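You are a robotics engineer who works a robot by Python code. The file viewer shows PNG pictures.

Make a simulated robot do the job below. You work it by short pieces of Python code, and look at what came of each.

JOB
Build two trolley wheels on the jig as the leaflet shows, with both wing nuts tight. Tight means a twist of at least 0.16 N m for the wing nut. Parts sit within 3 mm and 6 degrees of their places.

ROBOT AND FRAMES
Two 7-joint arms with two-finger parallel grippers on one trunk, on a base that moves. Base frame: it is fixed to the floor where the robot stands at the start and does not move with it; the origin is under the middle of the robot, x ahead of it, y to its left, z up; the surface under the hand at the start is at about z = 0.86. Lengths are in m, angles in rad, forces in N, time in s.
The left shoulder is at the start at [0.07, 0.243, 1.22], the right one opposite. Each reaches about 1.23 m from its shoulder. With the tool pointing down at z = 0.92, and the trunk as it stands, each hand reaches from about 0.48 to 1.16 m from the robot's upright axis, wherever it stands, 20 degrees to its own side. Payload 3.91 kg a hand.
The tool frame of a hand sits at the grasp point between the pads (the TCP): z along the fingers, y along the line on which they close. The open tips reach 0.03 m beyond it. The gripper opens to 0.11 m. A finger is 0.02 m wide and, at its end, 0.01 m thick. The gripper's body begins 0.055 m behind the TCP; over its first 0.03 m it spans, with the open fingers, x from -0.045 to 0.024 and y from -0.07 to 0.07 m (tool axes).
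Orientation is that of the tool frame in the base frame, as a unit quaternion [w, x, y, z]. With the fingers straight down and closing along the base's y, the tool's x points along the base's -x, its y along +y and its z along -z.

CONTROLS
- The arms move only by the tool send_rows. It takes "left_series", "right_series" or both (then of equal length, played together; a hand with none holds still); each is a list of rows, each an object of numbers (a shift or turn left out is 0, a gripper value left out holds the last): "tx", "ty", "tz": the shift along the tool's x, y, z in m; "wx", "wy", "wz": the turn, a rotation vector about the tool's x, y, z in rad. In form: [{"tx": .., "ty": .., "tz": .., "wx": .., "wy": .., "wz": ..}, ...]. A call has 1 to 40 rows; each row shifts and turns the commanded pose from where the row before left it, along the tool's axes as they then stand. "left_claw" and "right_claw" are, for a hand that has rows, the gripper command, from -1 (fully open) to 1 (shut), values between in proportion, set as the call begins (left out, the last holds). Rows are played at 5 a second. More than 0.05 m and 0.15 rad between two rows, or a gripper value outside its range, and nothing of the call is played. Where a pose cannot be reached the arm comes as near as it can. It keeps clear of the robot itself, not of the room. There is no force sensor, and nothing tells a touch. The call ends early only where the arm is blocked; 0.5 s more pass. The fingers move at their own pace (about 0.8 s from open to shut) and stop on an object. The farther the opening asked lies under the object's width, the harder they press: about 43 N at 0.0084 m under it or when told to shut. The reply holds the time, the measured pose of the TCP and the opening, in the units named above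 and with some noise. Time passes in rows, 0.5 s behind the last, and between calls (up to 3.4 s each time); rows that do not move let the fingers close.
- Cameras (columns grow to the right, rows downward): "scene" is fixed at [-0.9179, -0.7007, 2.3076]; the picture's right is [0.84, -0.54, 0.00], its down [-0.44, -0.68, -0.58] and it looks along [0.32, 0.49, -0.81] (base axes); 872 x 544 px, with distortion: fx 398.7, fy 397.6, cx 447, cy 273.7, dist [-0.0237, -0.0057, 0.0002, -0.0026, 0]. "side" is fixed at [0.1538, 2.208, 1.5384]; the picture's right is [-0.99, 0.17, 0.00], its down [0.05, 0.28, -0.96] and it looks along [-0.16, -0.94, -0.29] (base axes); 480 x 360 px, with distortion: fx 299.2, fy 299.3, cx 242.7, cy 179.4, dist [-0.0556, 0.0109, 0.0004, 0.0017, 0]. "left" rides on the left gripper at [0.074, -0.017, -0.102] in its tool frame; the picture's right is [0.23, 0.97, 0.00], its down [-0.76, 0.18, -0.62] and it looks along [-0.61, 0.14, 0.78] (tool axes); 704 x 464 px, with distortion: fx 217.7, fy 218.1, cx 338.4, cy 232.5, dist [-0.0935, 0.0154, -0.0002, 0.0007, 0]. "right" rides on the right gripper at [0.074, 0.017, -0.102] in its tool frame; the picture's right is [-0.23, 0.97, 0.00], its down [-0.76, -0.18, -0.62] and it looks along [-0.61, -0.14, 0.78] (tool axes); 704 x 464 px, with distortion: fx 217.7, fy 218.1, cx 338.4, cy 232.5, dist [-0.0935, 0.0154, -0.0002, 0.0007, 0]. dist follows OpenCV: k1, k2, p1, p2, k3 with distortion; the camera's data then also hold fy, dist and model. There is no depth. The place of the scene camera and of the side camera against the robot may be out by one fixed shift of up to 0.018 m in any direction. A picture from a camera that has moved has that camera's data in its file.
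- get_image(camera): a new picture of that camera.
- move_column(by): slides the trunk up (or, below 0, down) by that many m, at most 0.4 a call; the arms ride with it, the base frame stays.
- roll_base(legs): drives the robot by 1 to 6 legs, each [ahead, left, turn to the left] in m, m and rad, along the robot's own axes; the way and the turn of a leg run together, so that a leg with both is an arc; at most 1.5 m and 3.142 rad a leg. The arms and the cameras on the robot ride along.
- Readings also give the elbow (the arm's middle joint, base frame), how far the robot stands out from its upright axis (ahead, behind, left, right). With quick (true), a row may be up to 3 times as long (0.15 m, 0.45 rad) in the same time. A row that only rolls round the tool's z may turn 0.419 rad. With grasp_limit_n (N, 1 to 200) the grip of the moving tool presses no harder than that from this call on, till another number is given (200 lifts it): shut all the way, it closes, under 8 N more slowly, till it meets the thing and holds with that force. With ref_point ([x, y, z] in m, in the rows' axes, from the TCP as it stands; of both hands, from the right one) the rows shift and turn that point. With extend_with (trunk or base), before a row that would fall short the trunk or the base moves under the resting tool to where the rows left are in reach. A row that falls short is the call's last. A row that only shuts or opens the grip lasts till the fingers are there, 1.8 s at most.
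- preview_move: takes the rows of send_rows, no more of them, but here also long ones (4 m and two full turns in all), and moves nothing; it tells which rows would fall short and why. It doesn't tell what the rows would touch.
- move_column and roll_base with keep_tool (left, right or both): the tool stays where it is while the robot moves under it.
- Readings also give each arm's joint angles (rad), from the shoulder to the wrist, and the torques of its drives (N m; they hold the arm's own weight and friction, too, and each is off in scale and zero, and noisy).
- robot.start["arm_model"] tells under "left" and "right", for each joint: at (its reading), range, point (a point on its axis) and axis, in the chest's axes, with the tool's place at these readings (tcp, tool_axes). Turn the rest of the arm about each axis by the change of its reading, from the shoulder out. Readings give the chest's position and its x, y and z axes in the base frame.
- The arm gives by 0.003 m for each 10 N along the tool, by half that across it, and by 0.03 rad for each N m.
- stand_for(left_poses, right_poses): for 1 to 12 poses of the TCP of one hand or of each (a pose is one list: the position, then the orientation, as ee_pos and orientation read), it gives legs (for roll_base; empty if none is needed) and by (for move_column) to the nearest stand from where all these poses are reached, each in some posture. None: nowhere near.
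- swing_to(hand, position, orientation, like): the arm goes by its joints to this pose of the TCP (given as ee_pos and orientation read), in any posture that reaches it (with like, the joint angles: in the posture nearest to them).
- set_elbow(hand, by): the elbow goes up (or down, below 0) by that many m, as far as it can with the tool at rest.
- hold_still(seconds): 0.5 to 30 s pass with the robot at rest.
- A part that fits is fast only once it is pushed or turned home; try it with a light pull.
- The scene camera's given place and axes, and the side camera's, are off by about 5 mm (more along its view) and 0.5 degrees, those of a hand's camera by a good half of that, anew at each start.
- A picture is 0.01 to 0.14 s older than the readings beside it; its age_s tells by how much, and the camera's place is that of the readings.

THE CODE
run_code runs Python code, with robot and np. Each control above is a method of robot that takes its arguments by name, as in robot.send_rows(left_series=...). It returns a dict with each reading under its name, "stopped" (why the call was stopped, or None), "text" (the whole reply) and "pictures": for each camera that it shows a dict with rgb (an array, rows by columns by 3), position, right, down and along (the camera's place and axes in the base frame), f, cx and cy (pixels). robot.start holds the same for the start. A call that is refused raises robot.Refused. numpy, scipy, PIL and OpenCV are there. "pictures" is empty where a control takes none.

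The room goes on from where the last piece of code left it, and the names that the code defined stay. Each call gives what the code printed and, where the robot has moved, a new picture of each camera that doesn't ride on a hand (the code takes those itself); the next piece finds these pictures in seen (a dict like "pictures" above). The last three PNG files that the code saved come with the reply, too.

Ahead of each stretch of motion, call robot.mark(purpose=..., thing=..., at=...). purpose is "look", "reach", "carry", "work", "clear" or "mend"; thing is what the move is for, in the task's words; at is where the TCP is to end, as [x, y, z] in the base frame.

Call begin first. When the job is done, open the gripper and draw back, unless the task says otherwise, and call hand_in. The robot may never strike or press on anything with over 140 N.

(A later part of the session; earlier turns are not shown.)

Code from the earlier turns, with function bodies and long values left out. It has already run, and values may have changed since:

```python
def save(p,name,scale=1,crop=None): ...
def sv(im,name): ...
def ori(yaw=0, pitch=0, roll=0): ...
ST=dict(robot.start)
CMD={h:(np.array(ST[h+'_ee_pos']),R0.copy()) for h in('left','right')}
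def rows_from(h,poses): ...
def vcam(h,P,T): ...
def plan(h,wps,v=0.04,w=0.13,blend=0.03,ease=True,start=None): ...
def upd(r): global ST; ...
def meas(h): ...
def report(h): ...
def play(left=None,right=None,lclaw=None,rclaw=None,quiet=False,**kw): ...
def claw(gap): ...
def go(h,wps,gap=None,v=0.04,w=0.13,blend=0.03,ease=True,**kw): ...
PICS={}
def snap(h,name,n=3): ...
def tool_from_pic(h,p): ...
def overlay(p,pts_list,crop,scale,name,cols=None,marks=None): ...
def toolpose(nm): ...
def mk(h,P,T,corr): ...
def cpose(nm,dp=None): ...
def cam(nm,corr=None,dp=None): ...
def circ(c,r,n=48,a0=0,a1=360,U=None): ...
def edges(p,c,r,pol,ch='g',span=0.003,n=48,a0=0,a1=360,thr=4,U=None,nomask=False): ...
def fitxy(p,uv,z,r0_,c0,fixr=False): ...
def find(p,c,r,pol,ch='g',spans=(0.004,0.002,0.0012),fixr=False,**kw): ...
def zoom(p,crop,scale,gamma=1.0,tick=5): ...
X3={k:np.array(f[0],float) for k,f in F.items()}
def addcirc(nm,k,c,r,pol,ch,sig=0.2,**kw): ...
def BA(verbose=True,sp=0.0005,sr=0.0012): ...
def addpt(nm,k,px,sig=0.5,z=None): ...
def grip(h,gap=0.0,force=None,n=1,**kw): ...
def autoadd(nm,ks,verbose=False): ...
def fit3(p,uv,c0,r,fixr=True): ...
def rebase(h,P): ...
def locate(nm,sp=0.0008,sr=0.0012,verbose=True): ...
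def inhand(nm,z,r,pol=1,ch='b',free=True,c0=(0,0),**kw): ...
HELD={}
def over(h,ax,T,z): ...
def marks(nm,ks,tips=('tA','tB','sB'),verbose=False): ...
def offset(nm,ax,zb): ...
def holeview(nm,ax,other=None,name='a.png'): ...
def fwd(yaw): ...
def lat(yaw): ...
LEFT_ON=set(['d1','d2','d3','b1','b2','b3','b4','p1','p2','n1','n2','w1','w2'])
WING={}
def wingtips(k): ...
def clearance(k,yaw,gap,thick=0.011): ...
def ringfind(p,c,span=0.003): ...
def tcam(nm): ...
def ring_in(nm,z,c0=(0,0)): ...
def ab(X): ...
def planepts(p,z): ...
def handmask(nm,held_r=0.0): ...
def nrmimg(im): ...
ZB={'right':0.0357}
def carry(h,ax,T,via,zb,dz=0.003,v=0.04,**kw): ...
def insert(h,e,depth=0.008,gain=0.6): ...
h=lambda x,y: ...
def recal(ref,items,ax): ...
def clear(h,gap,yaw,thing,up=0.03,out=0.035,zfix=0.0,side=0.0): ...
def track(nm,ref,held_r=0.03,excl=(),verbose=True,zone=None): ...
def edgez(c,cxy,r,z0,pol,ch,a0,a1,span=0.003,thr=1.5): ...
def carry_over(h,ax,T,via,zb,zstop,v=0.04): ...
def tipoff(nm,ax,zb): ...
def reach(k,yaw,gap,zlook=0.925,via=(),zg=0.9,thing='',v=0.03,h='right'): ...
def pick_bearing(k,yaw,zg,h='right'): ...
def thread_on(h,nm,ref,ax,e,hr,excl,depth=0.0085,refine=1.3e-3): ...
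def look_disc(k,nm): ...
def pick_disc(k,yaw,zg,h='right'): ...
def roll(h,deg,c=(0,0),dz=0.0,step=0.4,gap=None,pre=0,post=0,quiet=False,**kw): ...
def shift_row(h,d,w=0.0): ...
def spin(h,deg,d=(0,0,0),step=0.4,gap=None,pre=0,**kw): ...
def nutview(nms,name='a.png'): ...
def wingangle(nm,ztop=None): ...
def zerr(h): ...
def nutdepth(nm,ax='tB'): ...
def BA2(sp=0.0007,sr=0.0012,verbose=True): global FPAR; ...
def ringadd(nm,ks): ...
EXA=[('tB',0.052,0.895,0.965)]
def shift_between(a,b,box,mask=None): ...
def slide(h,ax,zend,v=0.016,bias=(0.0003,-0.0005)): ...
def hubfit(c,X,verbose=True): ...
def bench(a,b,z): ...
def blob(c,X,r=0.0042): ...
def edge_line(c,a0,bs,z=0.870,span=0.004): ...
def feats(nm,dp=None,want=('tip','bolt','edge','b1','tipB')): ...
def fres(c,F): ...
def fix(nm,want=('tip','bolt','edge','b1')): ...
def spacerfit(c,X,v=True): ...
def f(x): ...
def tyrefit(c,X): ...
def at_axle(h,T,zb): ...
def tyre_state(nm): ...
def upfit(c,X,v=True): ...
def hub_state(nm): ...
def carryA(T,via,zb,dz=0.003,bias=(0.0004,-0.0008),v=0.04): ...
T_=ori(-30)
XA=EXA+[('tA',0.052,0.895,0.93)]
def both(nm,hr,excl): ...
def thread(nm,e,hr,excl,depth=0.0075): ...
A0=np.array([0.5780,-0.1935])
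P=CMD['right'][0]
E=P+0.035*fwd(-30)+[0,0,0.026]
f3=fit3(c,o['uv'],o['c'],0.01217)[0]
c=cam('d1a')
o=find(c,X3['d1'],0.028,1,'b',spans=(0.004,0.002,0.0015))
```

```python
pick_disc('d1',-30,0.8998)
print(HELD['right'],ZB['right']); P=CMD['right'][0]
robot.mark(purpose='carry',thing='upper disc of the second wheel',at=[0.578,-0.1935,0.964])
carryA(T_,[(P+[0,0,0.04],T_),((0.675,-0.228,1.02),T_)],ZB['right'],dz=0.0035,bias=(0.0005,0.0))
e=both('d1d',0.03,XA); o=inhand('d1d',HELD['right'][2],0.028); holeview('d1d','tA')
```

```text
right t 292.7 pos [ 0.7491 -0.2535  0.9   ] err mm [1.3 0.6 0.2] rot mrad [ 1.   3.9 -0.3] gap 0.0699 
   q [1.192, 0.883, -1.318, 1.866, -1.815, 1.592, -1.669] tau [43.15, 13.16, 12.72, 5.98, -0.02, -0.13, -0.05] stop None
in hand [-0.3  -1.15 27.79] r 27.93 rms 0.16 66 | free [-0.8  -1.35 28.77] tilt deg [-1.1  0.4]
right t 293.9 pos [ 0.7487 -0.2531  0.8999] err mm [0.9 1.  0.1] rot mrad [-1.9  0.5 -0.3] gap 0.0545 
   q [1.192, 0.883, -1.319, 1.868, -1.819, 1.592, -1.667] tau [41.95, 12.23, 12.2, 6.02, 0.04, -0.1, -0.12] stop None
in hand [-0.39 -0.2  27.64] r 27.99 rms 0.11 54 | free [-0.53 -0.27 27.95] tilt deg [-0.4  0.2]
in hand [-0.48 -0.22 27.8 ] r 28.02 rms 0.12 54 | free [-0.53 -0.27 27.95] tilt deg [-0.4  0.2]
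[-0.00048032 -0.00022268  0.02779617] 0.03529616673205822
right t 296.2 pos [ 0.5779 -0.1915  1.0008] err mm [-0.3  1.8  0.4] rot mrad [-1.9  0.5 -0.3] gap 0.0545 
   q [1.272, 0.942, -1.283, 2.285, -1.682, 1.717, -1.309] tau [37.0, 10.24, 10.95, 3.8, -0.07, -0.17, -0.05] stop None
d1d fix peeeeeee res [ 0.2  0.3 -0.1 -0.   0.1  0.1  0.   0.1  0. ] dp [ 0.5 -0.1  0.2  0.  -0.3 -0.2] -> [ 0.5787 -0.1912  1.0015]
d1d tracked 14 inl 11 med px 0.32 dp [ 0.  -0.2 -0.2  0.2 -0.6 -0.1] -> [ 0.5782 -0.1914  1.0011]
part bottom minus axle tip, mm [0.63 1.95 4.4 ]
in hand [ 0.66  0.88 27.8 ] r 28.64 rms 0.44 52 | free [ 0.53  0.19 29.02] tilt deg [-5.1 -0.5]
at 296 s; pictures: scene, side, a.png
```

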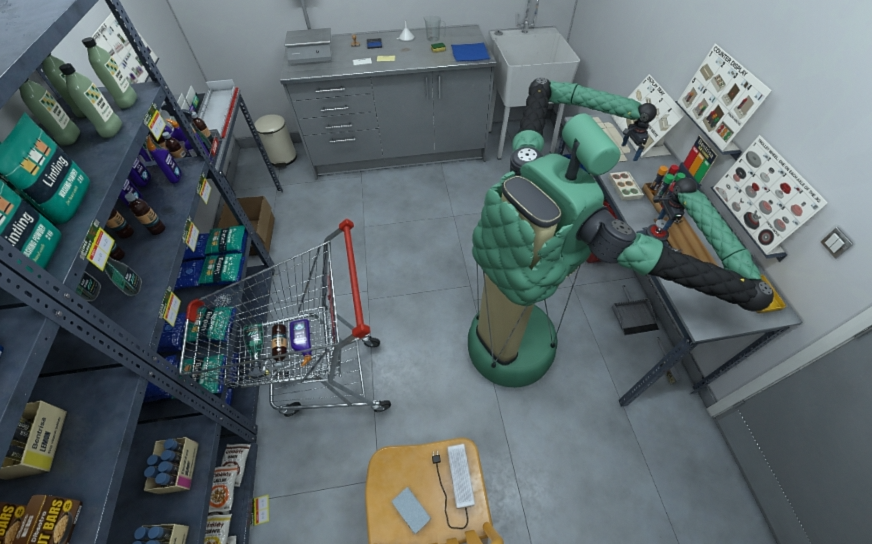

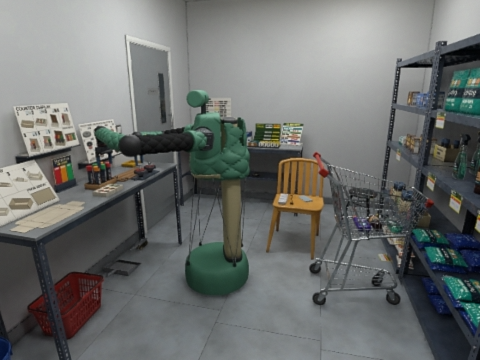

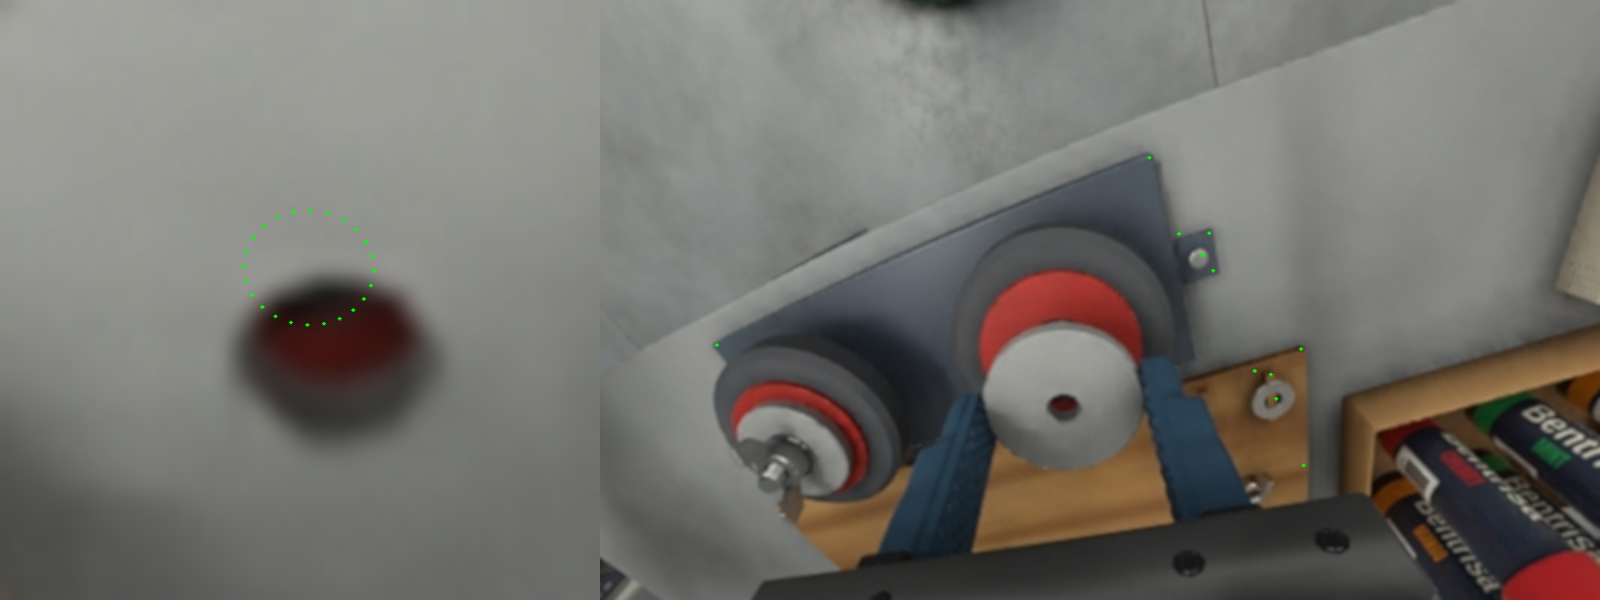

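```python
hs=[find(tcam(n),HELD['right'],0.0055,-1,'b',spans=(0.002,0.0012,0.001),n=32,nomask=True) for n in('d1c','d1d')]
print([ (np.round(h_['c']*1e3,2),round(h_['r']*1e3,2)) for h_ in hs]); assert np.linalg.norm(hs[0]['c']-hs[1]['c'])<0.0006
e=thread('d1e',e,0.03,XA); holeview('d1e','tA')
```

```text
[(array([-0.61, -0.31, 27.8 ]), np.float64(5.44)), (array([-0.71, -0.38, 27.8 ]), np.float64(5.38))]
d1ex fix peeeeeee res [ 0.5 -0.1 -0.4  0.  -0.1  0.3  0.2  0.1 -0.2] dp [ 0.3  1.   0.2  0.5 -0.2  0.1] -> [ 0.5787 -0.1931  0.9995]
d1ex tracked 13 inl 12 med px 0.28 dp [ 0.1  1.2 -0.4  0.7 -0.3 -0.1] -> [ 0.5785 -0.1928  0.9989]
part bottom minus axle tip, mm [0.77 0.27 2.28]
right t 297.6 pos [ 0.5772 -0.194   0.9897] err mm [-0.2  0.9 -1.3] rot mrad [-1.9  0.5 -0.3] gap 0.0545 
   q [1.258, 0.949, -1.29, 2.286, -1.7, 1.705, -1.316] tau [36.53, 11.74, 10.33, 3.93, 0.02, 0.05, -0.06] stop None
d1e fix peeeeeee res [ 0.1  0.2 -0.2 -0.1  0.1  0.2  0.1 -0.   0. ] dp [ 0.5 -0.2  0.2 -0.1 -0.2 -0.1] -> [ 0.5778 -0.1939  0.9911]
d1e tracked 14 inl 11 med px 0.26 dp [ 0.1 -0.2  0.2  0.2  0.1 -0.4] -> [ 0.5775 -0.1939  0.9911]
part bottom minus axle tip, mm [-0.16 -0.58 -5.84]
at 298 s; pictures: scene, side, a.png
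```

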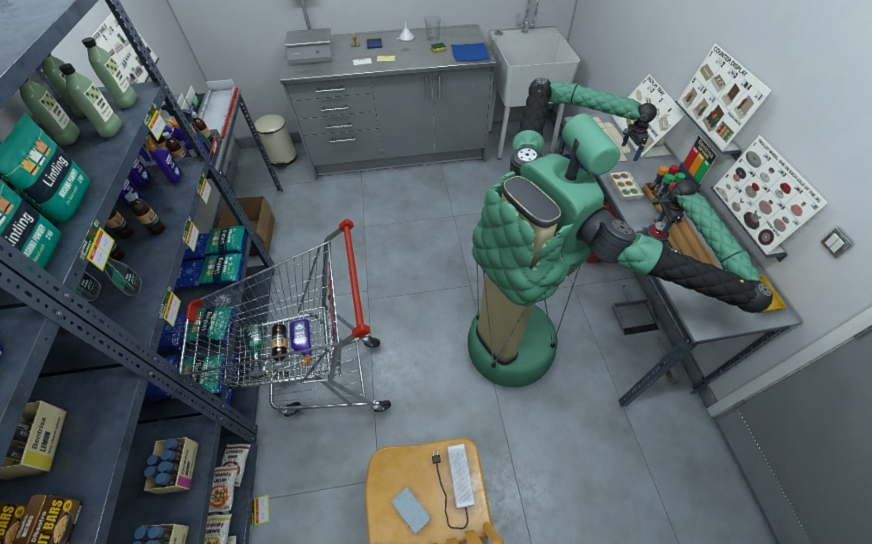

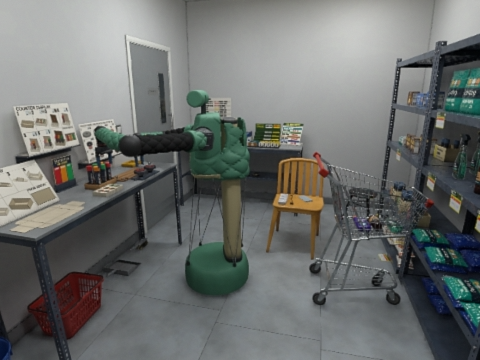

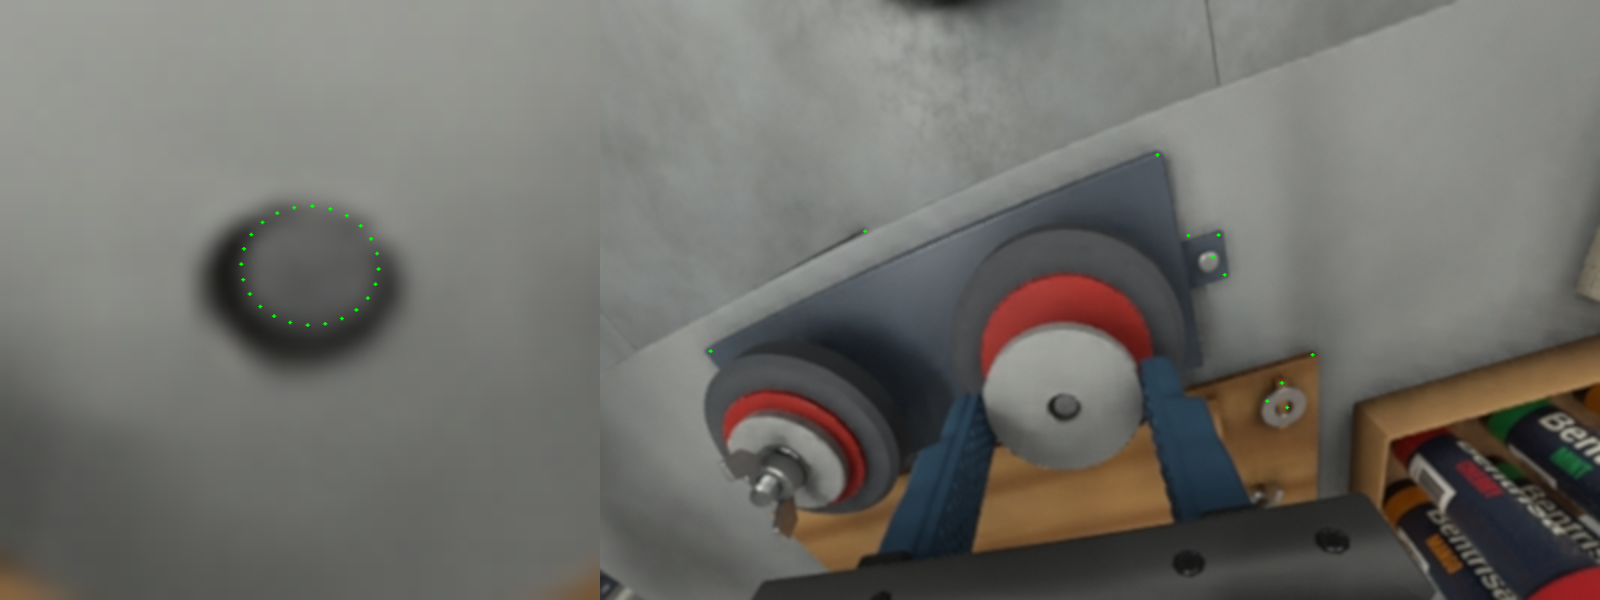

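```python
slide('right','tA',0.9632,v=0.012,bias=(0.0001,-0.0005))
snap('right','d1f'); fix('d1f',('bolt','edge','tip')); e=offset('d1f','tA',ZB['right']); print('bottom',X3['tA'][2]+e[2])
assert X3['tA'][2]+e[2]<0.9315
clear('right',0.07,-30,'upper disc of the second wheel',up=0.03,out=0.04,zfix=0.0012,side=0.005)
snap('right','d1g'); fix('d1g',('bolt','edge','tip')); c=cam('d1g'); o=find(c,[*X3['tA'][:2],0.9365],0.028,1,'b',n=72); f3=fit3(c,o['uv'],o['c'],0.028)[0]; print(np.round(o['c'],4),o['r'],np.round(f3[:3],4),np.round(np.degrees(f3[3:]),1))
cb=cam('d3g'); ob=find(cb,[*X3['tB'][:2],0.9365],0.028,1,'b',n=72); f3b=fit3(cb,ob['uv'],ob['c'],0.028)[0]; print(np.round(ob['c'],4),ob['r'],np.round(f3b[:3],4),np.round(np.degrees(f3b[3:]),1))
sv(np.hstack([zoom(PICS[n],(255,60,415,220),5,0.8,tick=0) for n in('d1g','d3g')]),'a.png')
assert f3[2]<0.9385
reach('w2',-45,0.036,thing='washer of the second wheel',zg=0.9045,v=0.03,zlook=0.926)
snap('right','w2a'); c=cam('w2a'); o=find(c,X3['w2'],0.0128,1,'b',spans=(0.003,0.002,0.0012)); print(np.round((o['c']-X3['w2'])*1e3,2),o['r'],o['rms'],o['n']); overlay(c,[o['uv']],(0,0,704,464),2,'b.png')
for n in('w1a','w1b','w1c','w1d','w1e','w1f','w1g','w1h'): P,T=cpose(n); print(n,np.round(P,4),round(np.degrees(np.arctan2(-T[1,0],-T[0,0]))),PICS[n]['gap'],np.round(PICS[n]['cmd'][0],4))
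print(X3['w1'],X3['w2'])
```

```text
right t 298.8 pos [ 0.5768 -0.1943  0.9631] err mm [-1.  -0.5 -0.1] rot mrad [-3.3  3.  -0.3] gap 0.0545 
   q [1.223, 0.949, -1.311, 2.279, -1.749, 1.681, -1.323] tau [35.01, 13.44, 10.19, 4.29, -0.13, -0.1, -0.2] stop None
d1f fix ppeeeeeee res [-0.1 -0.5  0.3  0.8  0.   0.1  0.  -0.   0.1 -0.  -0.1] dp [ 0.5  0.1 -0.3 -0.  -0.7 -0.6] -> [ 0.578  -0.1936  0.9637]
part bottom minus axle tip, mm [  0.11  -0.3  -33.24]
bottom 0.9283619813964532
right t 300.4 pos [ 0.615  -0.2092  0.9936] err mm [ 0.   0.3 -0.8] rot mrad [-2.3  6.8 -2.2] gap 0.0694 
   q [1.262, 0.949, -1.276, 2.206, -1.696, 1.707, -1.396] tau [38.31, 10.02, 11.55, 4.45, -0.01, -0.01, -0.06] stop None
d1g fix ppeeeeeee res [ 0.8  0.3 -0.2  1.3  0.5  0.6  0.4  1.   0.9  0.7  0.6] dp [ 0.   0.7  0.8  0.   1.  -1. ] -> [ 0.6149 -0.2093  0.9948]
[ 0.5776 -0.194   0.9365] 0.028186542148484938 [ 0.5776 -0.1937  0.9373] [0.2 0.8]
[ 0.5217 -0.3261  0.9365] 0.02799450448518816 [ 0.5217 -0.3261  0.9365] [0.6 0.4]
right t 302.6 pos [ 0.7031 -0.1342  0.9256] err mm [ 0.5  1.3 -0.4] rot mrad [ 0.  0. -5.] gap 0.0363 
   q [1.222, 0.745, -1.333, 1.969, -1.815, 1.658, -1.171] tau [44.95, 8.91, 12.32, 6.42, -0.12, -0.08, -0.08] stop None
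[ 0.64 -0.44  0.  ] 0.013021727626946264 0.00011150897691136553 41
w1a [ 0.6879 -0.1727  0.9192] -23 0.031 [ 0.6867 -0.1726  0.918 ]
w1b [ 0.6881 -0.1714  0.9118] -23 0.031 [ 0.6872 -0.1728  0.9108]
w1c [ 0.6868 -0.1744  0.904 ] -23 0.031 [ 0.687  -0.1735  0.9043]
w1d [ 0.6873 -0.1731  0.9057] -23 0.0249 [ 0.6872 -0.1729  0.9043]
w1e [ 0.5212 -0.3266  0.9958] -30 0.0249 [ 0.5209 -0.3262  0.9962]
w1f [ 0.5212 -0.3271  0.9888] -30 0.0249 [ 0.521  -0.3259  0.9882]
w1g [ 0.5207 -0.3256  0.9723] -30 0.0249 [ 0.5208 -0.3255  0.9703]
w1h [ 0.556  -0.3465  0.9894] -30 0.0401 [ 0.5555 -0.3455  0.9883]
[ 0.68649969 -0.17248815  0.87641109] [ 0.70259871 -0.13549483  0.87645318]
at 303 s; pictures: scene, side, a.png, b.png
```

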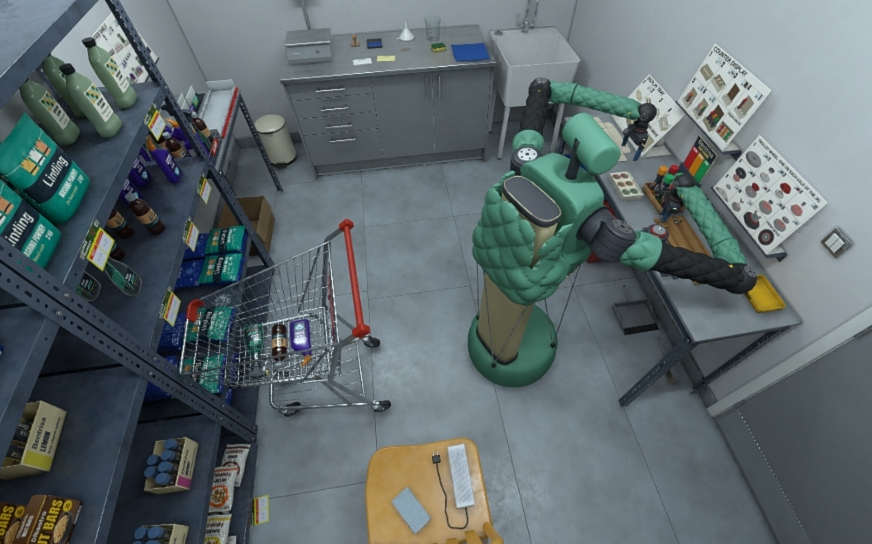

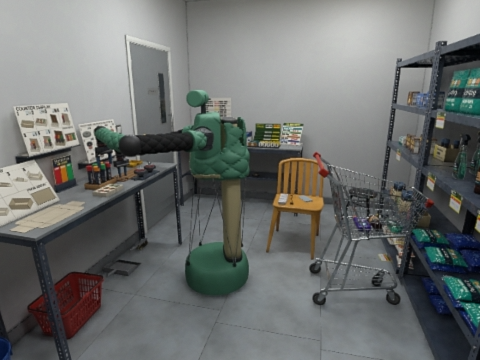

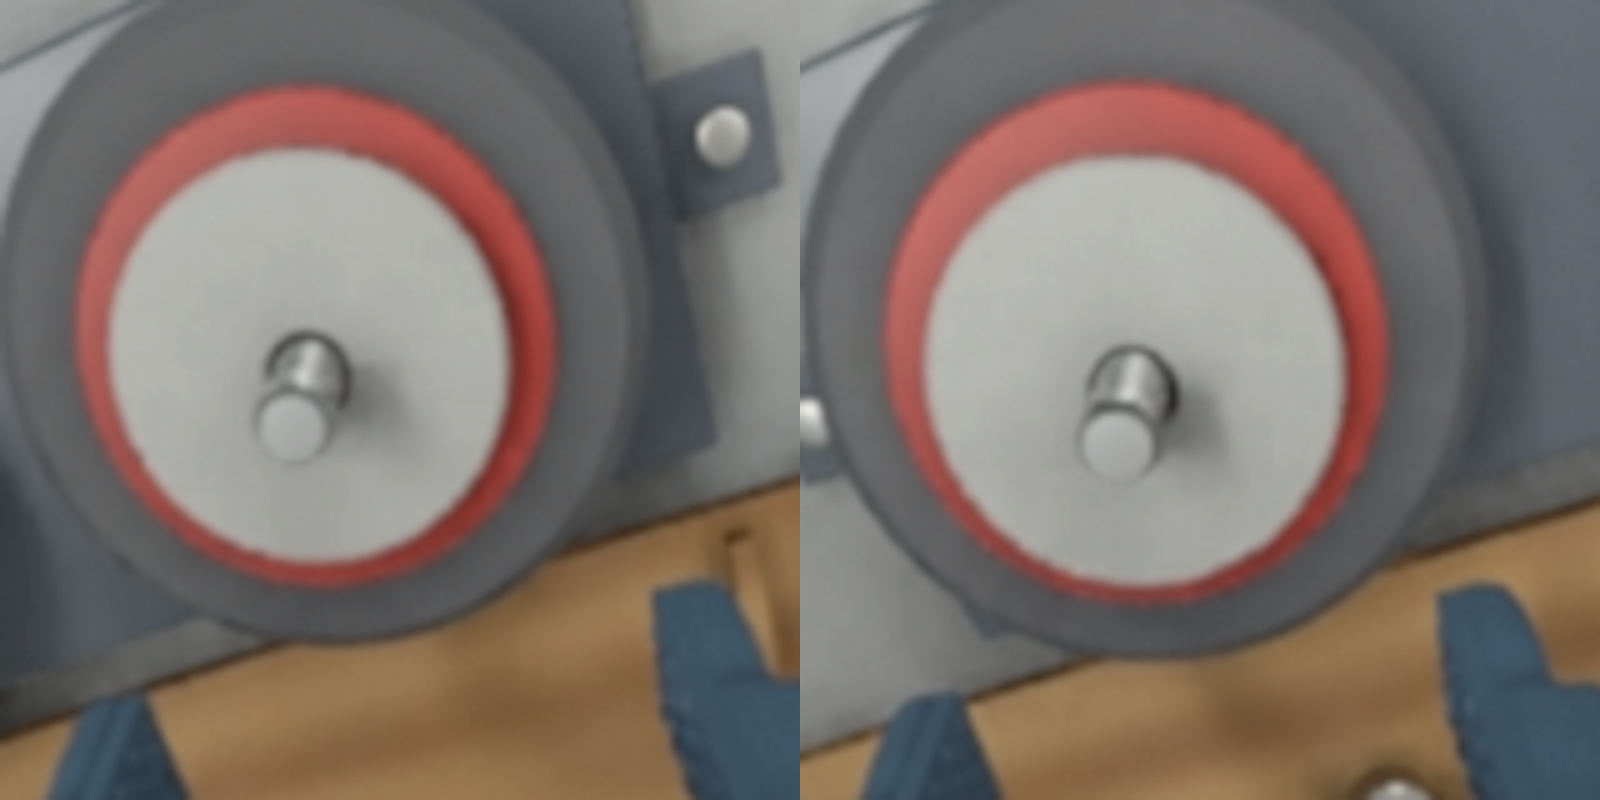

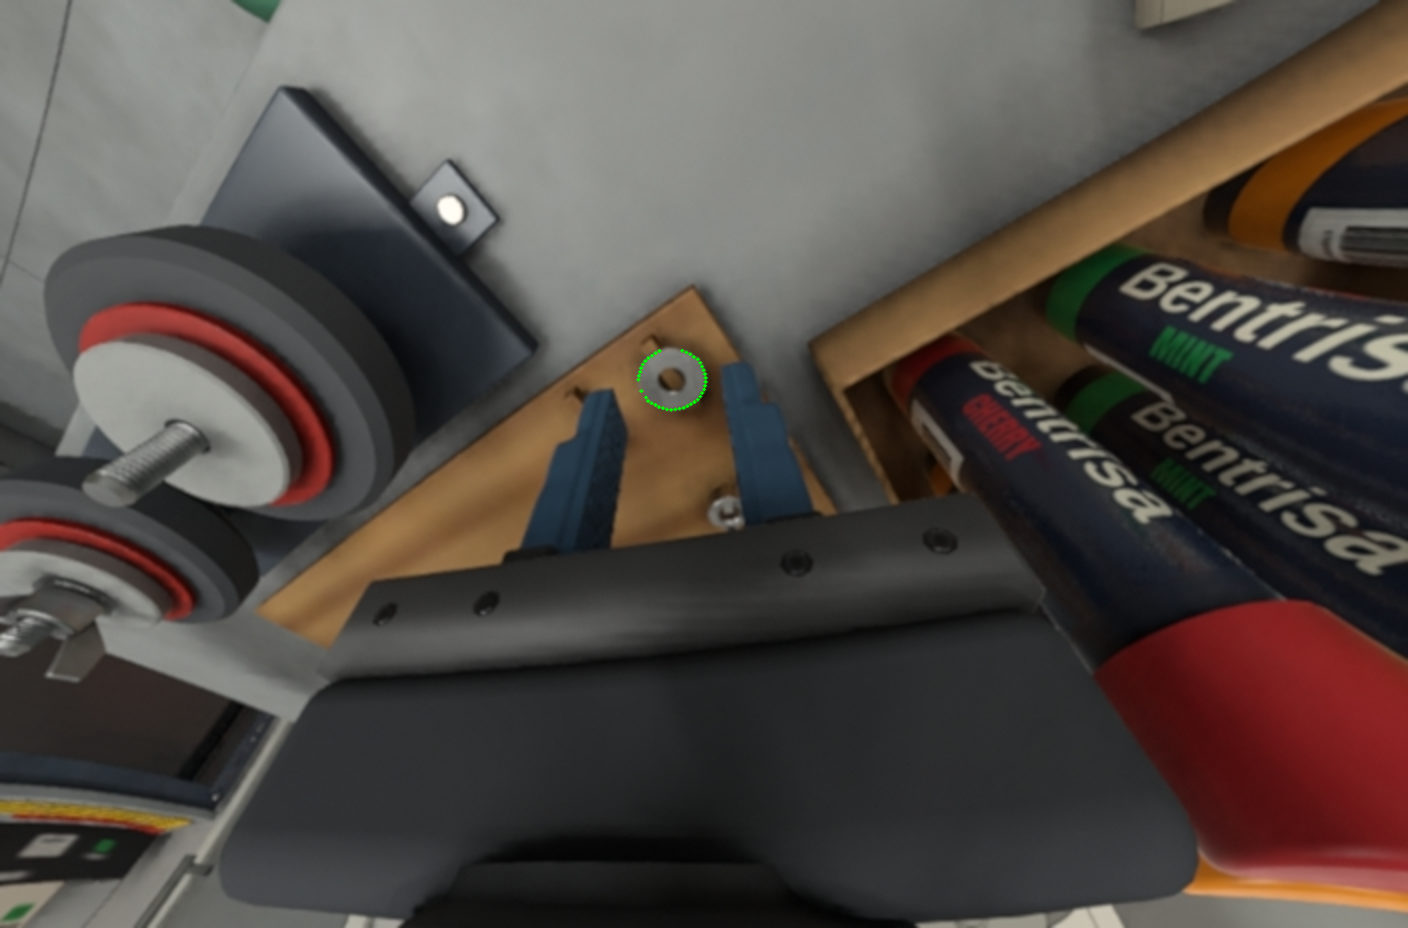

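```python
TW=ori(-45); X3['w2'][:2]=(X3['w2'][:2]+o['c'][:2])/2
go('right',[((*(X3['w2'][:2]+[0,-0.0003]),0.9047),TW)],v=0.008,gap=0.033)
snap('right','w2b'); z=toolpose('w2b')[0][2]; o=inhand('w2b',z-0.8764,0.013); oi=find(tcam('w2b'),o['c'],0.0055,-1,'b',spans=(0.002,0.0012,0.001),n=32); print(z,np.round(oi['c']*1e3,2),oi['r'])
overlay(tcam('w2b'),[o['uv']],(270,150,410,250),7,'a.png');
```

```text
right t 303.8 pos [ 0.7047 -0.136   0.9041] err mm [ 1.8  0.  -0.6] rot mrad [ 2.6  1.1 -5. ] gap 0.0334 
   q [1.201, 0.745, -1.346, 1.957, -1.838, 1.637, -1.18] tau [43.88, 10.23, 11.96, 5.63, -0.09, -0.12, -0.23] stop None
in hand [ 0.72  0.05 28.74] r 13.06 rms 0.09 65 | free [ 0.88  0.09 28.48] tilt deg [-0.5  0.2]
0.9051416042100674 [ 1.04  0.17 28.74] 0.005173205105161918
at 304 s; pictures: scene, side, a.png
```

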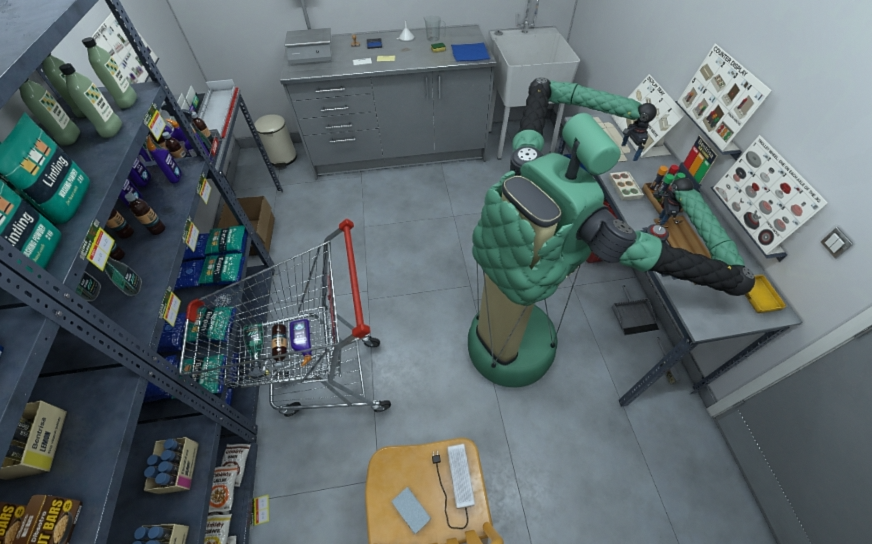

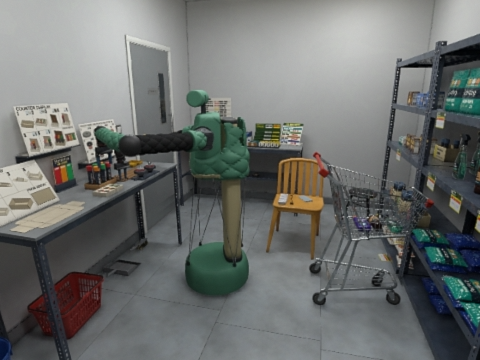

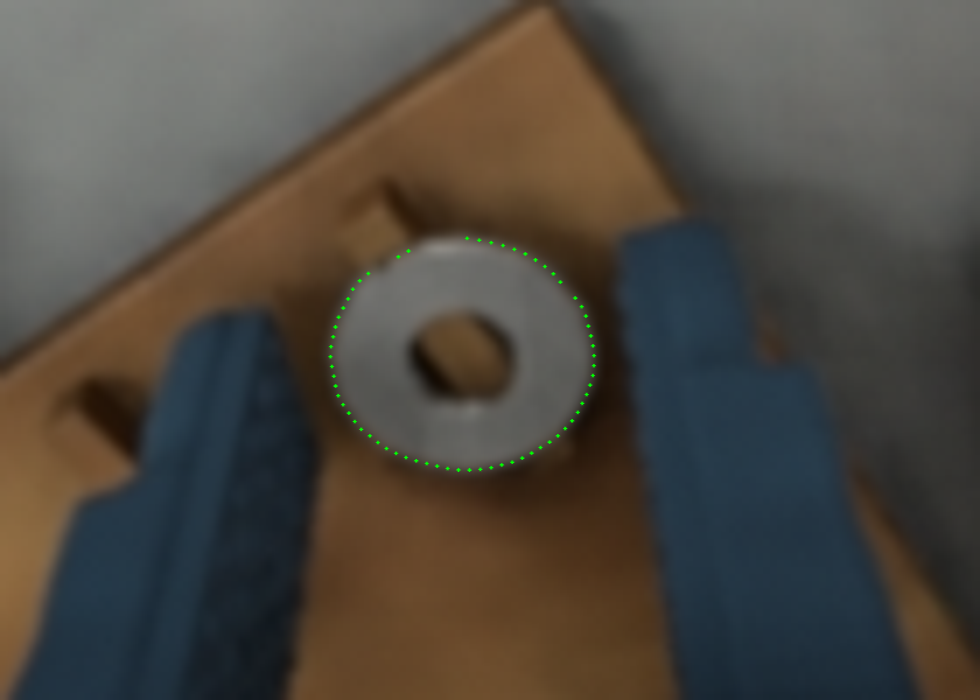

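```python
grip('right',0,18)
snap('right','w2c'); z=(z+toolpose('w2c')[0][2])/2-0.8764; o=inhand('w2c',z,0.013); o1=inhand('w1d',0.029,0.013)
assert abs(ST['right_finger_gap']-0.025)<0.002 and abs(o['c'][1])<0.001 and np.abs(o['f3'][0][3:]).max()<0.06
HELD['right']=o['c']; ZB['right']=z+0.003; LEFT_ON.discard('w2'); P=CMD['right'][0]
robot.mark(purpose='carry',thing='washer of the second wheel',at=[0.578,-0.1935,0.971])
carryA(T_,[(P+[0,0,0.04],TW),((0.655,-0.158,1.015),ori(-37))],ZB['right'],dz=0.0048,bias=(0.0002,0.0),v=0.035)
XA=EXA+[('tA',0.052,0.895,0.94)]
e=both('w2d',0.016,XA); o=inhand('w2d',HELD['right'][2],0.013); oi=find(tcam('w2d'),HELD['right'],0.0055,-1,'b',spans=(0.002,0.0012,0.001),n=32); holeview('w2d','tA')
```

```text
right t 304.7 pos [ 0.7032 -0.1361  0.9051] err mm [ 0.3 -0.1  0.4] rot mrad [-0.3  4.5 -3.1] gap 0.0234 
   q [1.201, 0.744, -1.346, 1.957, -1.836, 1.641, -1.18] tau [45.7, 8.66, 12.51, 6.87, 0.04, -0.02, -0.07] stop None
in hand [-0.22 -0.08 28.96] r 13.18 rms 0.13 45 | free [-0.23 -0.16 29.1 ] tilt deg [-2.2  0.6]
in hand [-0.3  -0.32 29.  ] r 13.23 rms 0.15 49 | free [-0.34 -0.37 29.2 ] tilt deg [-3.   0.1]
right t 307.6 pos [ 0.5781 -0.1942  0.9987] err mm [ 0.  -0.6  0.3] rot mrad [ 1.6  5.8 -0.3] gap 0.0234 
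   q [1.264, 0.948, -1.281, 2.285, -1.684, 1.716, -1.314] tau [36.31, 10.93, 10.23, 3.43, -0.09, -0.02, -0.08] stop None
w2d fix peeeeeee res [ 0.2  0.1 -0.2 -0.2 -0.1  0.1  0.2  0.1  0.2] dp [ 0.1  0.3  0.1  0.2 -0.1  0.1] -> [ 0.5782 -0.1937  0.9991]
w2d tracked 10 inl 8 med px 0.21 dp [-0.   0.5 -0.5  0.3  0.1  0. ] -> [ 0.578  -0.1935  0.9984]
part bottom minus axle tip, mm [-0.02  0.02  5.2 ]
in hand [-0.6  -0.22 28.96] r 12.92 rms 0.17 30 | free [-2.22 -0.78 31.85] tilt deg [-2.3  0.3]
at 308 s; pictures: scene, side, a.png
```

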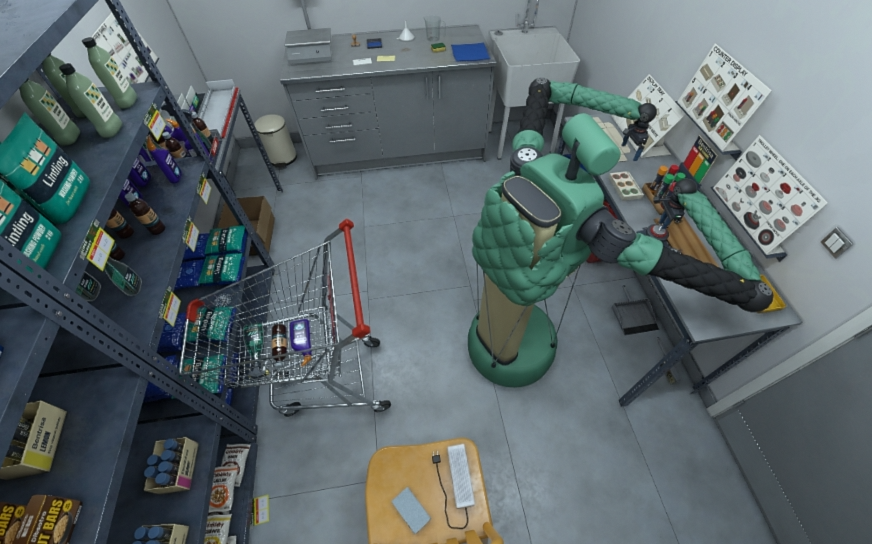

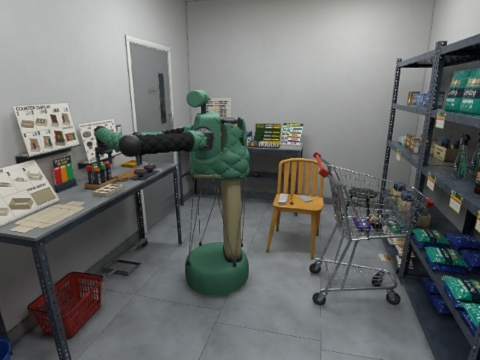

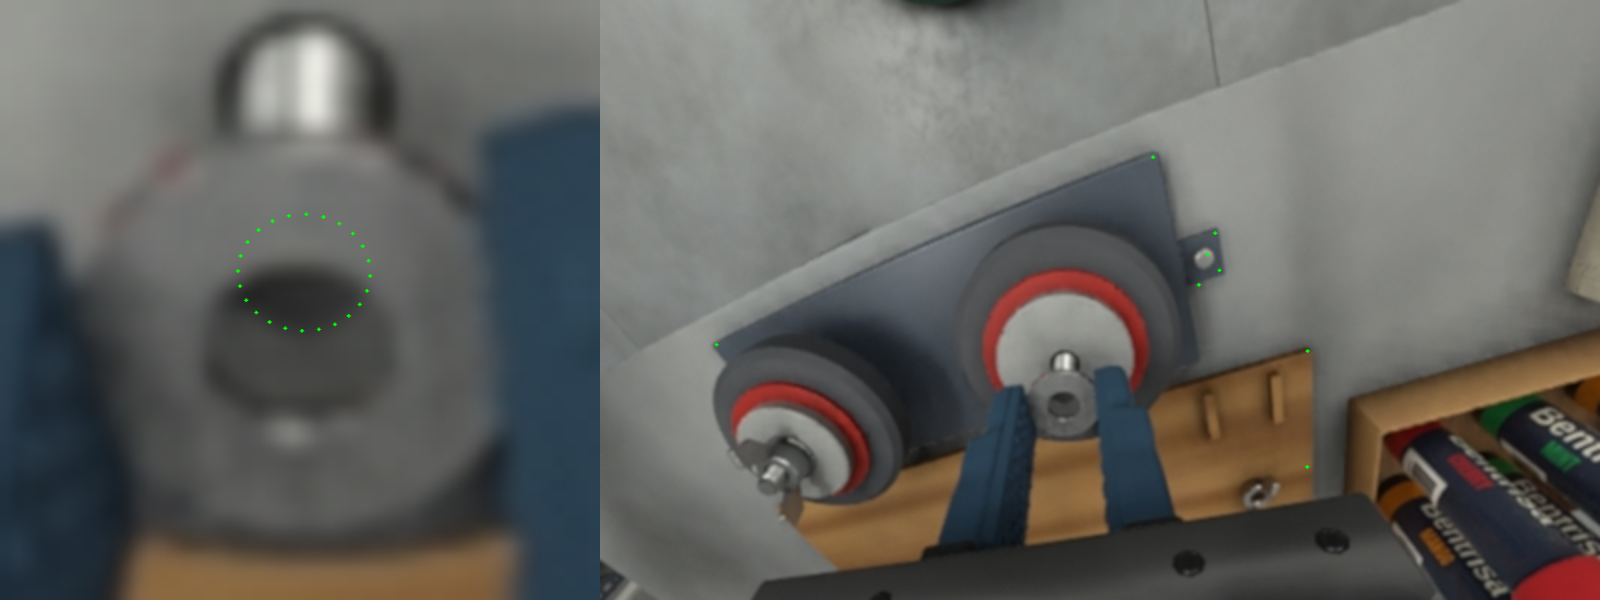

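```python
P=CMD['right'][0]
play(right=[(P-[0,0,d],T_) for d in(0.002,0.0045,0.007,0.0102)])
e=both('w2e',0.016,XA); o=inhand('w2e',HELD['right'][2],0.013); holeview('w2e','tA')
```

```text
right t 308.7 pos [ 0.5784 -0.1935  0.9884] err mm [0.3 0.1 0.2] rot mrad [ 1.6  5.8 -0.3] gap 0.0234 
   q [1.251, 0.946, -1.288, 2.281, -1.702, 1.707, -1.318] tau [36.61, 10.41, 10.73, 4.62, -0.02, -0.25, 0.0] stop None
w2e fix peeeeeee res [ 0.1  0.4  0.   0.1  0.  -0.1  0.   0.3 -0. ] dp [ 0.3 -0.1  0.2 -0.  -0.2 -0.2] -> [ 0.5783 -0.1929  0.9888]
w2e tracked 10 inl 8 med px 0.21 dp [ 0.1 -0.1  0.   0.3 -0.2 -0.1] -> [ 0.5781 -0.1928  0.9885]
part bottom minus axle tip, mm [ 0.11  0.7  -4.9 ]
in hand [-0.19 -0.33 28.96] r 13.3 rms 0.23 34 | free [ 0.11 -0.25 28.55] tilt deg [-2.6 -0.7]
at 309 s; pictures: scene, side, a.png
```

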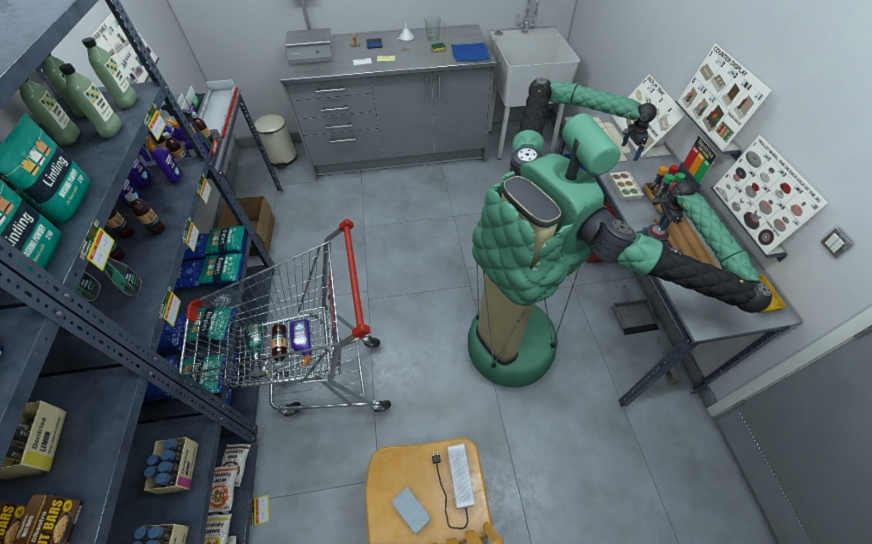

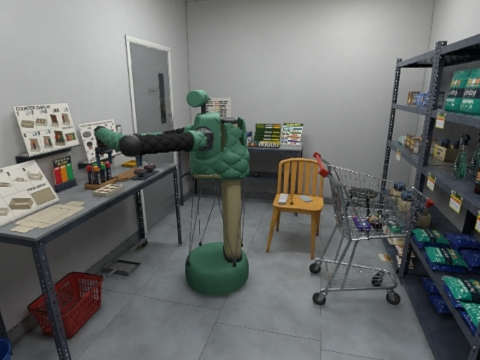

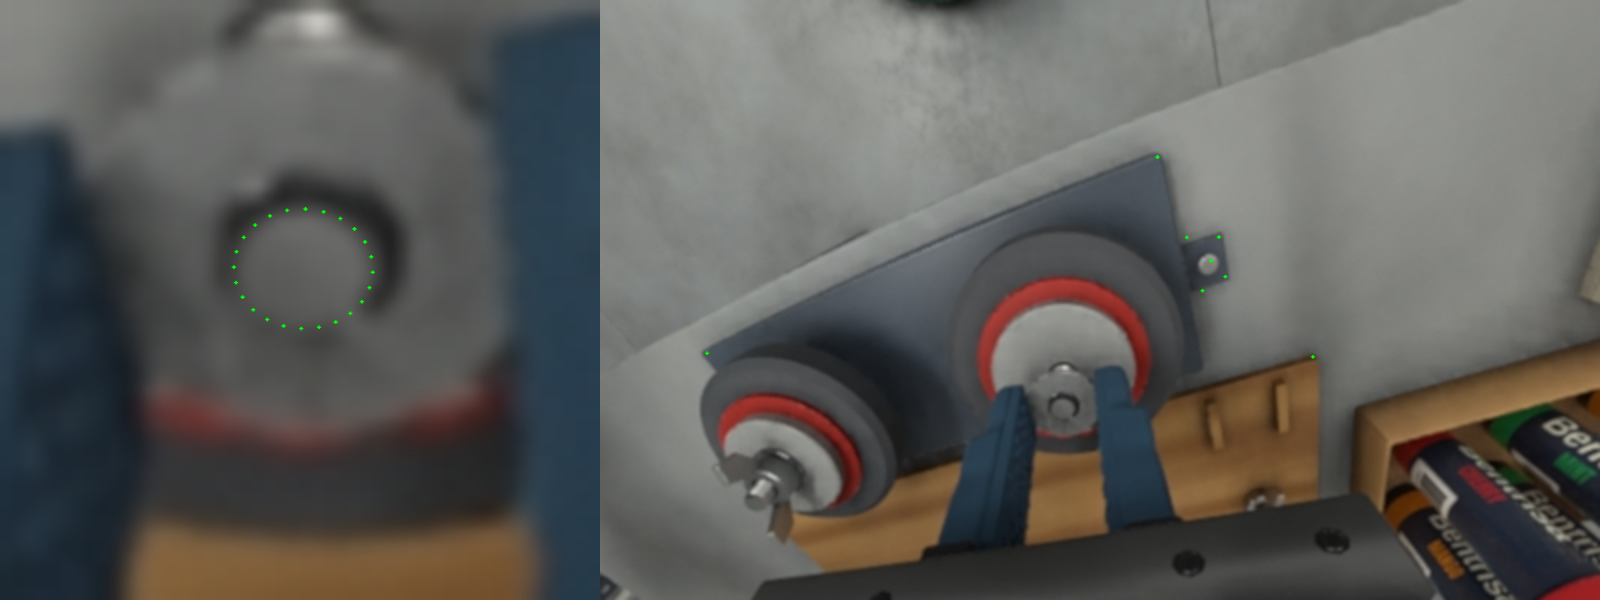

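```python
P=CMD['right'][0]; go('right',[((P[0],P[1]-0.0004,0.9702),T_)],v=0.008)
clear('right',0.04,-30,'washer of the second wheel',up=0.02,out=0.04,zfix=0.0003)
snap('right','w2g'); fix('w2g',('bolt','edge','tip')); print(cpose('w2g')[0],cpose('w1h')[0])
sv(np.hstack([zoom(PICS[n],(285,90,385,190),8,1.2,tick=0) for n in('w2g','w1h')]),'a.png')
for n in('n1a','n1b','n1c','n1d','n1ex','n1e','n1f','t1','t2','t3'): P,T=cpose(n); print(n,np.round(P,4),round(np.degrees(np.arctan2(-T[1,0],-T[0,0]))),PICS[n]['gap'],np.round(PICS[n]['cmd'][0],4))
print(X3['n1'],X3['n2'],WING)
```

```text
right t 309.8 pos [ 0.5786 -0.1945  0.97  ] err mm [ 0.5 -0.5 -0.2] rot mrad [ 1.6  5.8 -0.3] gap 0.0234 
   q [1.227, 0.948, -1.302, 2.278, -1.733, 1.688, -1.325] tau [36.22, 12.6, 11.04, 4.46, -0.06, -0.22, -0.23] stop None
right t 311.6 pos [ 0.6147 -0.2131  0.9894] err mm [ 2.   0.9 -1.1] rot mrad [-1.9  0.5 -0.3] gap 0.0404 
   q [1.255, 0.956, -1.278, 2.21, -1.707, 1.705, -1.401] tau [37.77, 11.71, 11.22, 4.4, -0.12, -0.12, -0.2] stop None
w2g fix ppeeeeeee res [0.4 0.3 0.1 1.  0.4 0.5 0.4 0.9 1.  0.9 0.8] dp [-1.2  0.8  1.   0.5  1.2 -0.7] -> [ 0.6135 -0.2125  0.9908]
[ 0.61350424 -0.21250951  0.99083808] [ 0.55597887 -0.34646654  0.98940224]
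n1a [ 0.6461 -0.364   0.9311] -113 0.036 [ 0.6438 -0.3653  0.93  ]
n1b [ 0.6438 -0.3654  0.8998] -113 0.036 [ 0.6428 -0.3662  0.9008]
n1c [ 0.6433 -0.365   0.9013] -113 0.0202 [ 0.6428 -0.3662  0.9008]
n1d [ 0.5207 -0.3241  1.0015] -30 0.0202 [ 0.5203 -0.3258  1.0004]
n1ex [ 0.5213 -0.3263  1.0003] -30 0.0202 [ 0.5201 -0.3267  1.0004]
n1e [ 0.5199 -0.3259  0.9943] -30 0.0202 [ 0.5195 -0.3265  0.9936]
n1f [ 0.5203 -0.3264  0.9818] -30 0.0198 [ 0.5197 -0.3265  0.9766]
t1 [ 0.5204 -0.3263  0.9812] -155 0.0198 [ 0.5222 -0.3271  0.979 ]
t2 [ 0.5203 -0.3256  0.9808] 80 0.0198 [ 0.5203 -0.3287  0.9785]
t3 [ 0.52   -0.326   0.9809] 48 0.0598 [ 0.5202 -0.3263  0.9803]
[ 0.64352827 -0.36522148  0.87536653] [ 0.76518078 -0.18240182  0.87533362] {'n1': np.float64(1.1685842863295082), 'n2': np.float64(-0.7994117700338863)}
at 312 s; pictures: scene, side, a.png
```

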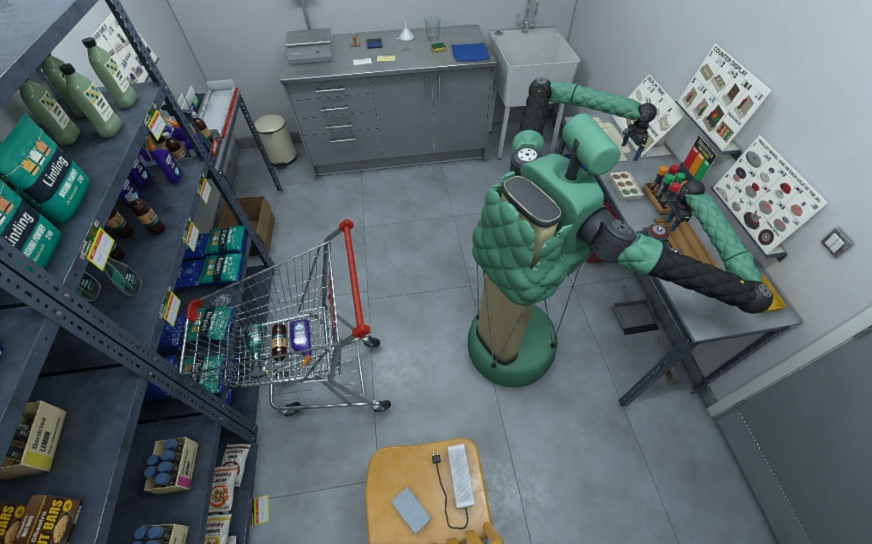

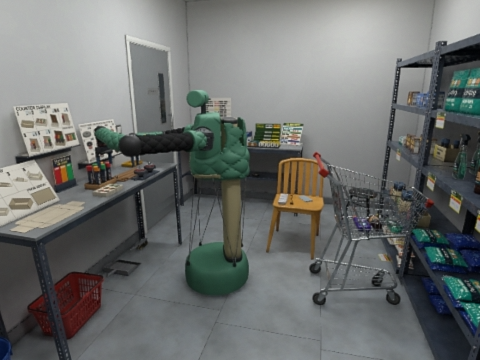

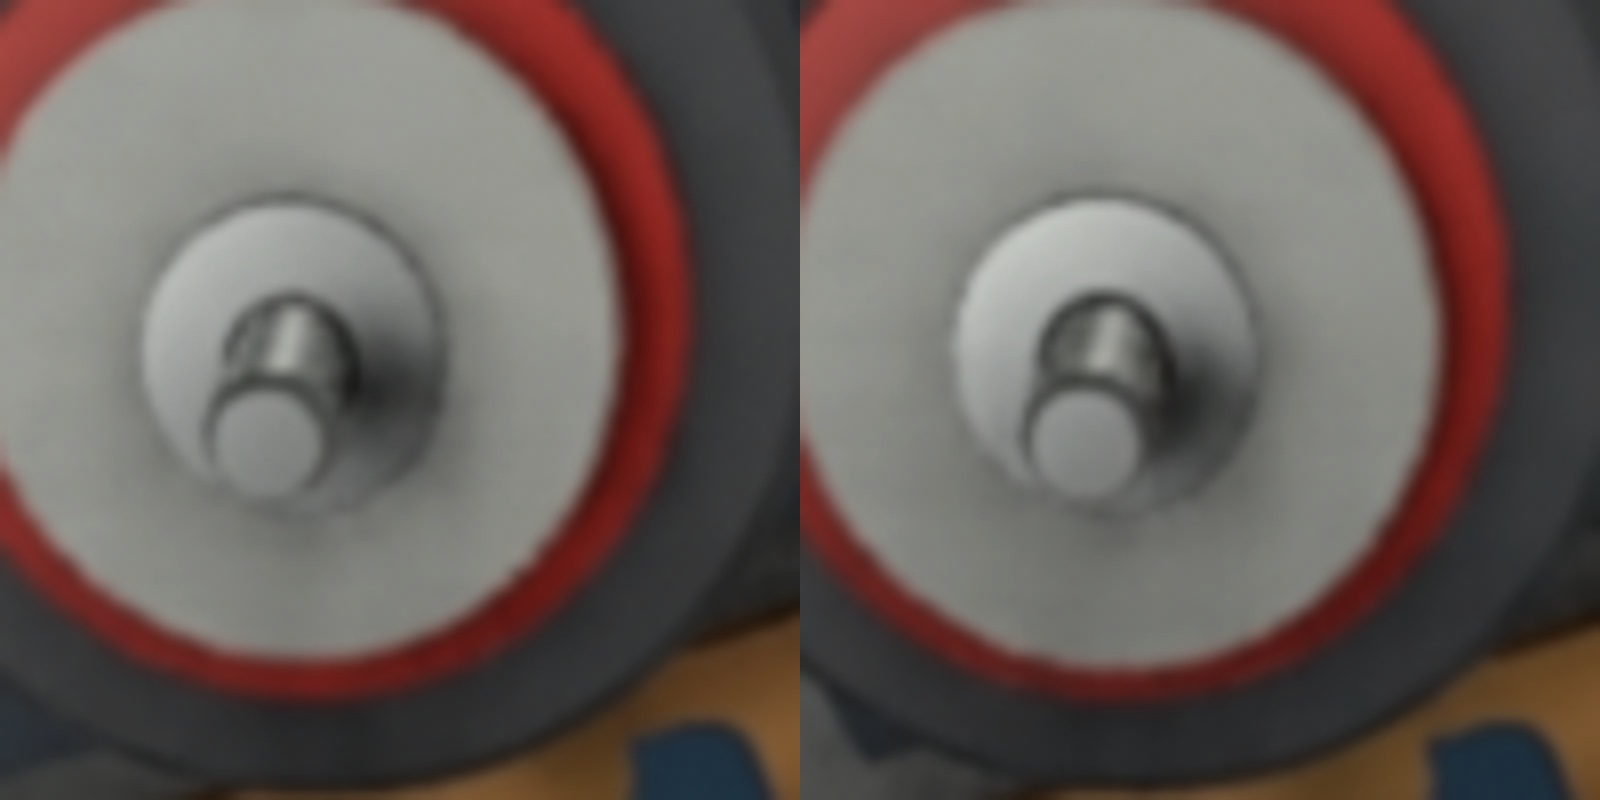

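```python
reach('n2',-46,0.036,thing='wing nut of the second wheel',zg=0.9008,v=0.035,zlook=0.93)
snap('right','n2a')
def nutfit(c,X):
    oi=find(c,X,0.005,-1,'b',spans=(0.003,0.0015,0.001),n=32,thr=3); print('nut hole',np.round(oi['c']*1e3,2),round(oi['r']*1e3,2),round(oi['rms']*1e3,2),oi['n']); return oi
c=cam('n2a'); oi=nutfit(c,X3['n2']); print(np.round((oi['c']-X3['n2'])*1e3,2)); o1=nutfit(cam('n1a'),X3['n1'])
sv(np.hstack([overlay(c,[oi['uv']],(280,130,400,240),7,None),overlay(cam('n1a'),[o1['uv']],(280,130,400,240),7,None)]),'a.png'); save(PICS['n2a'],'b.png',2)
```

```text
right t 313.5 pos [ 0.7657 -0.1819  0.9292] err mm [ 0.5  0.5 -0.8] rot mrad [ 4.5  0.3 -2.7] gap 0.0354 
   q [1.239, 0.763, -1.314, 1.831, -1.801, 1.646, -1.311] tau [47.14, 9.35, 12.54, 5.44, -0.07, -0.13, -0.07] stop None
nut hole [ 766.1  -182.92  875.33] 5.23 0.06 23
[ 0.92 -0.51  0.  ]
nut hole [ 643.64 -364.97  875.37] 5.58 0.12 30
at 313 s; pictures: scene, side, a.png, b.png
```

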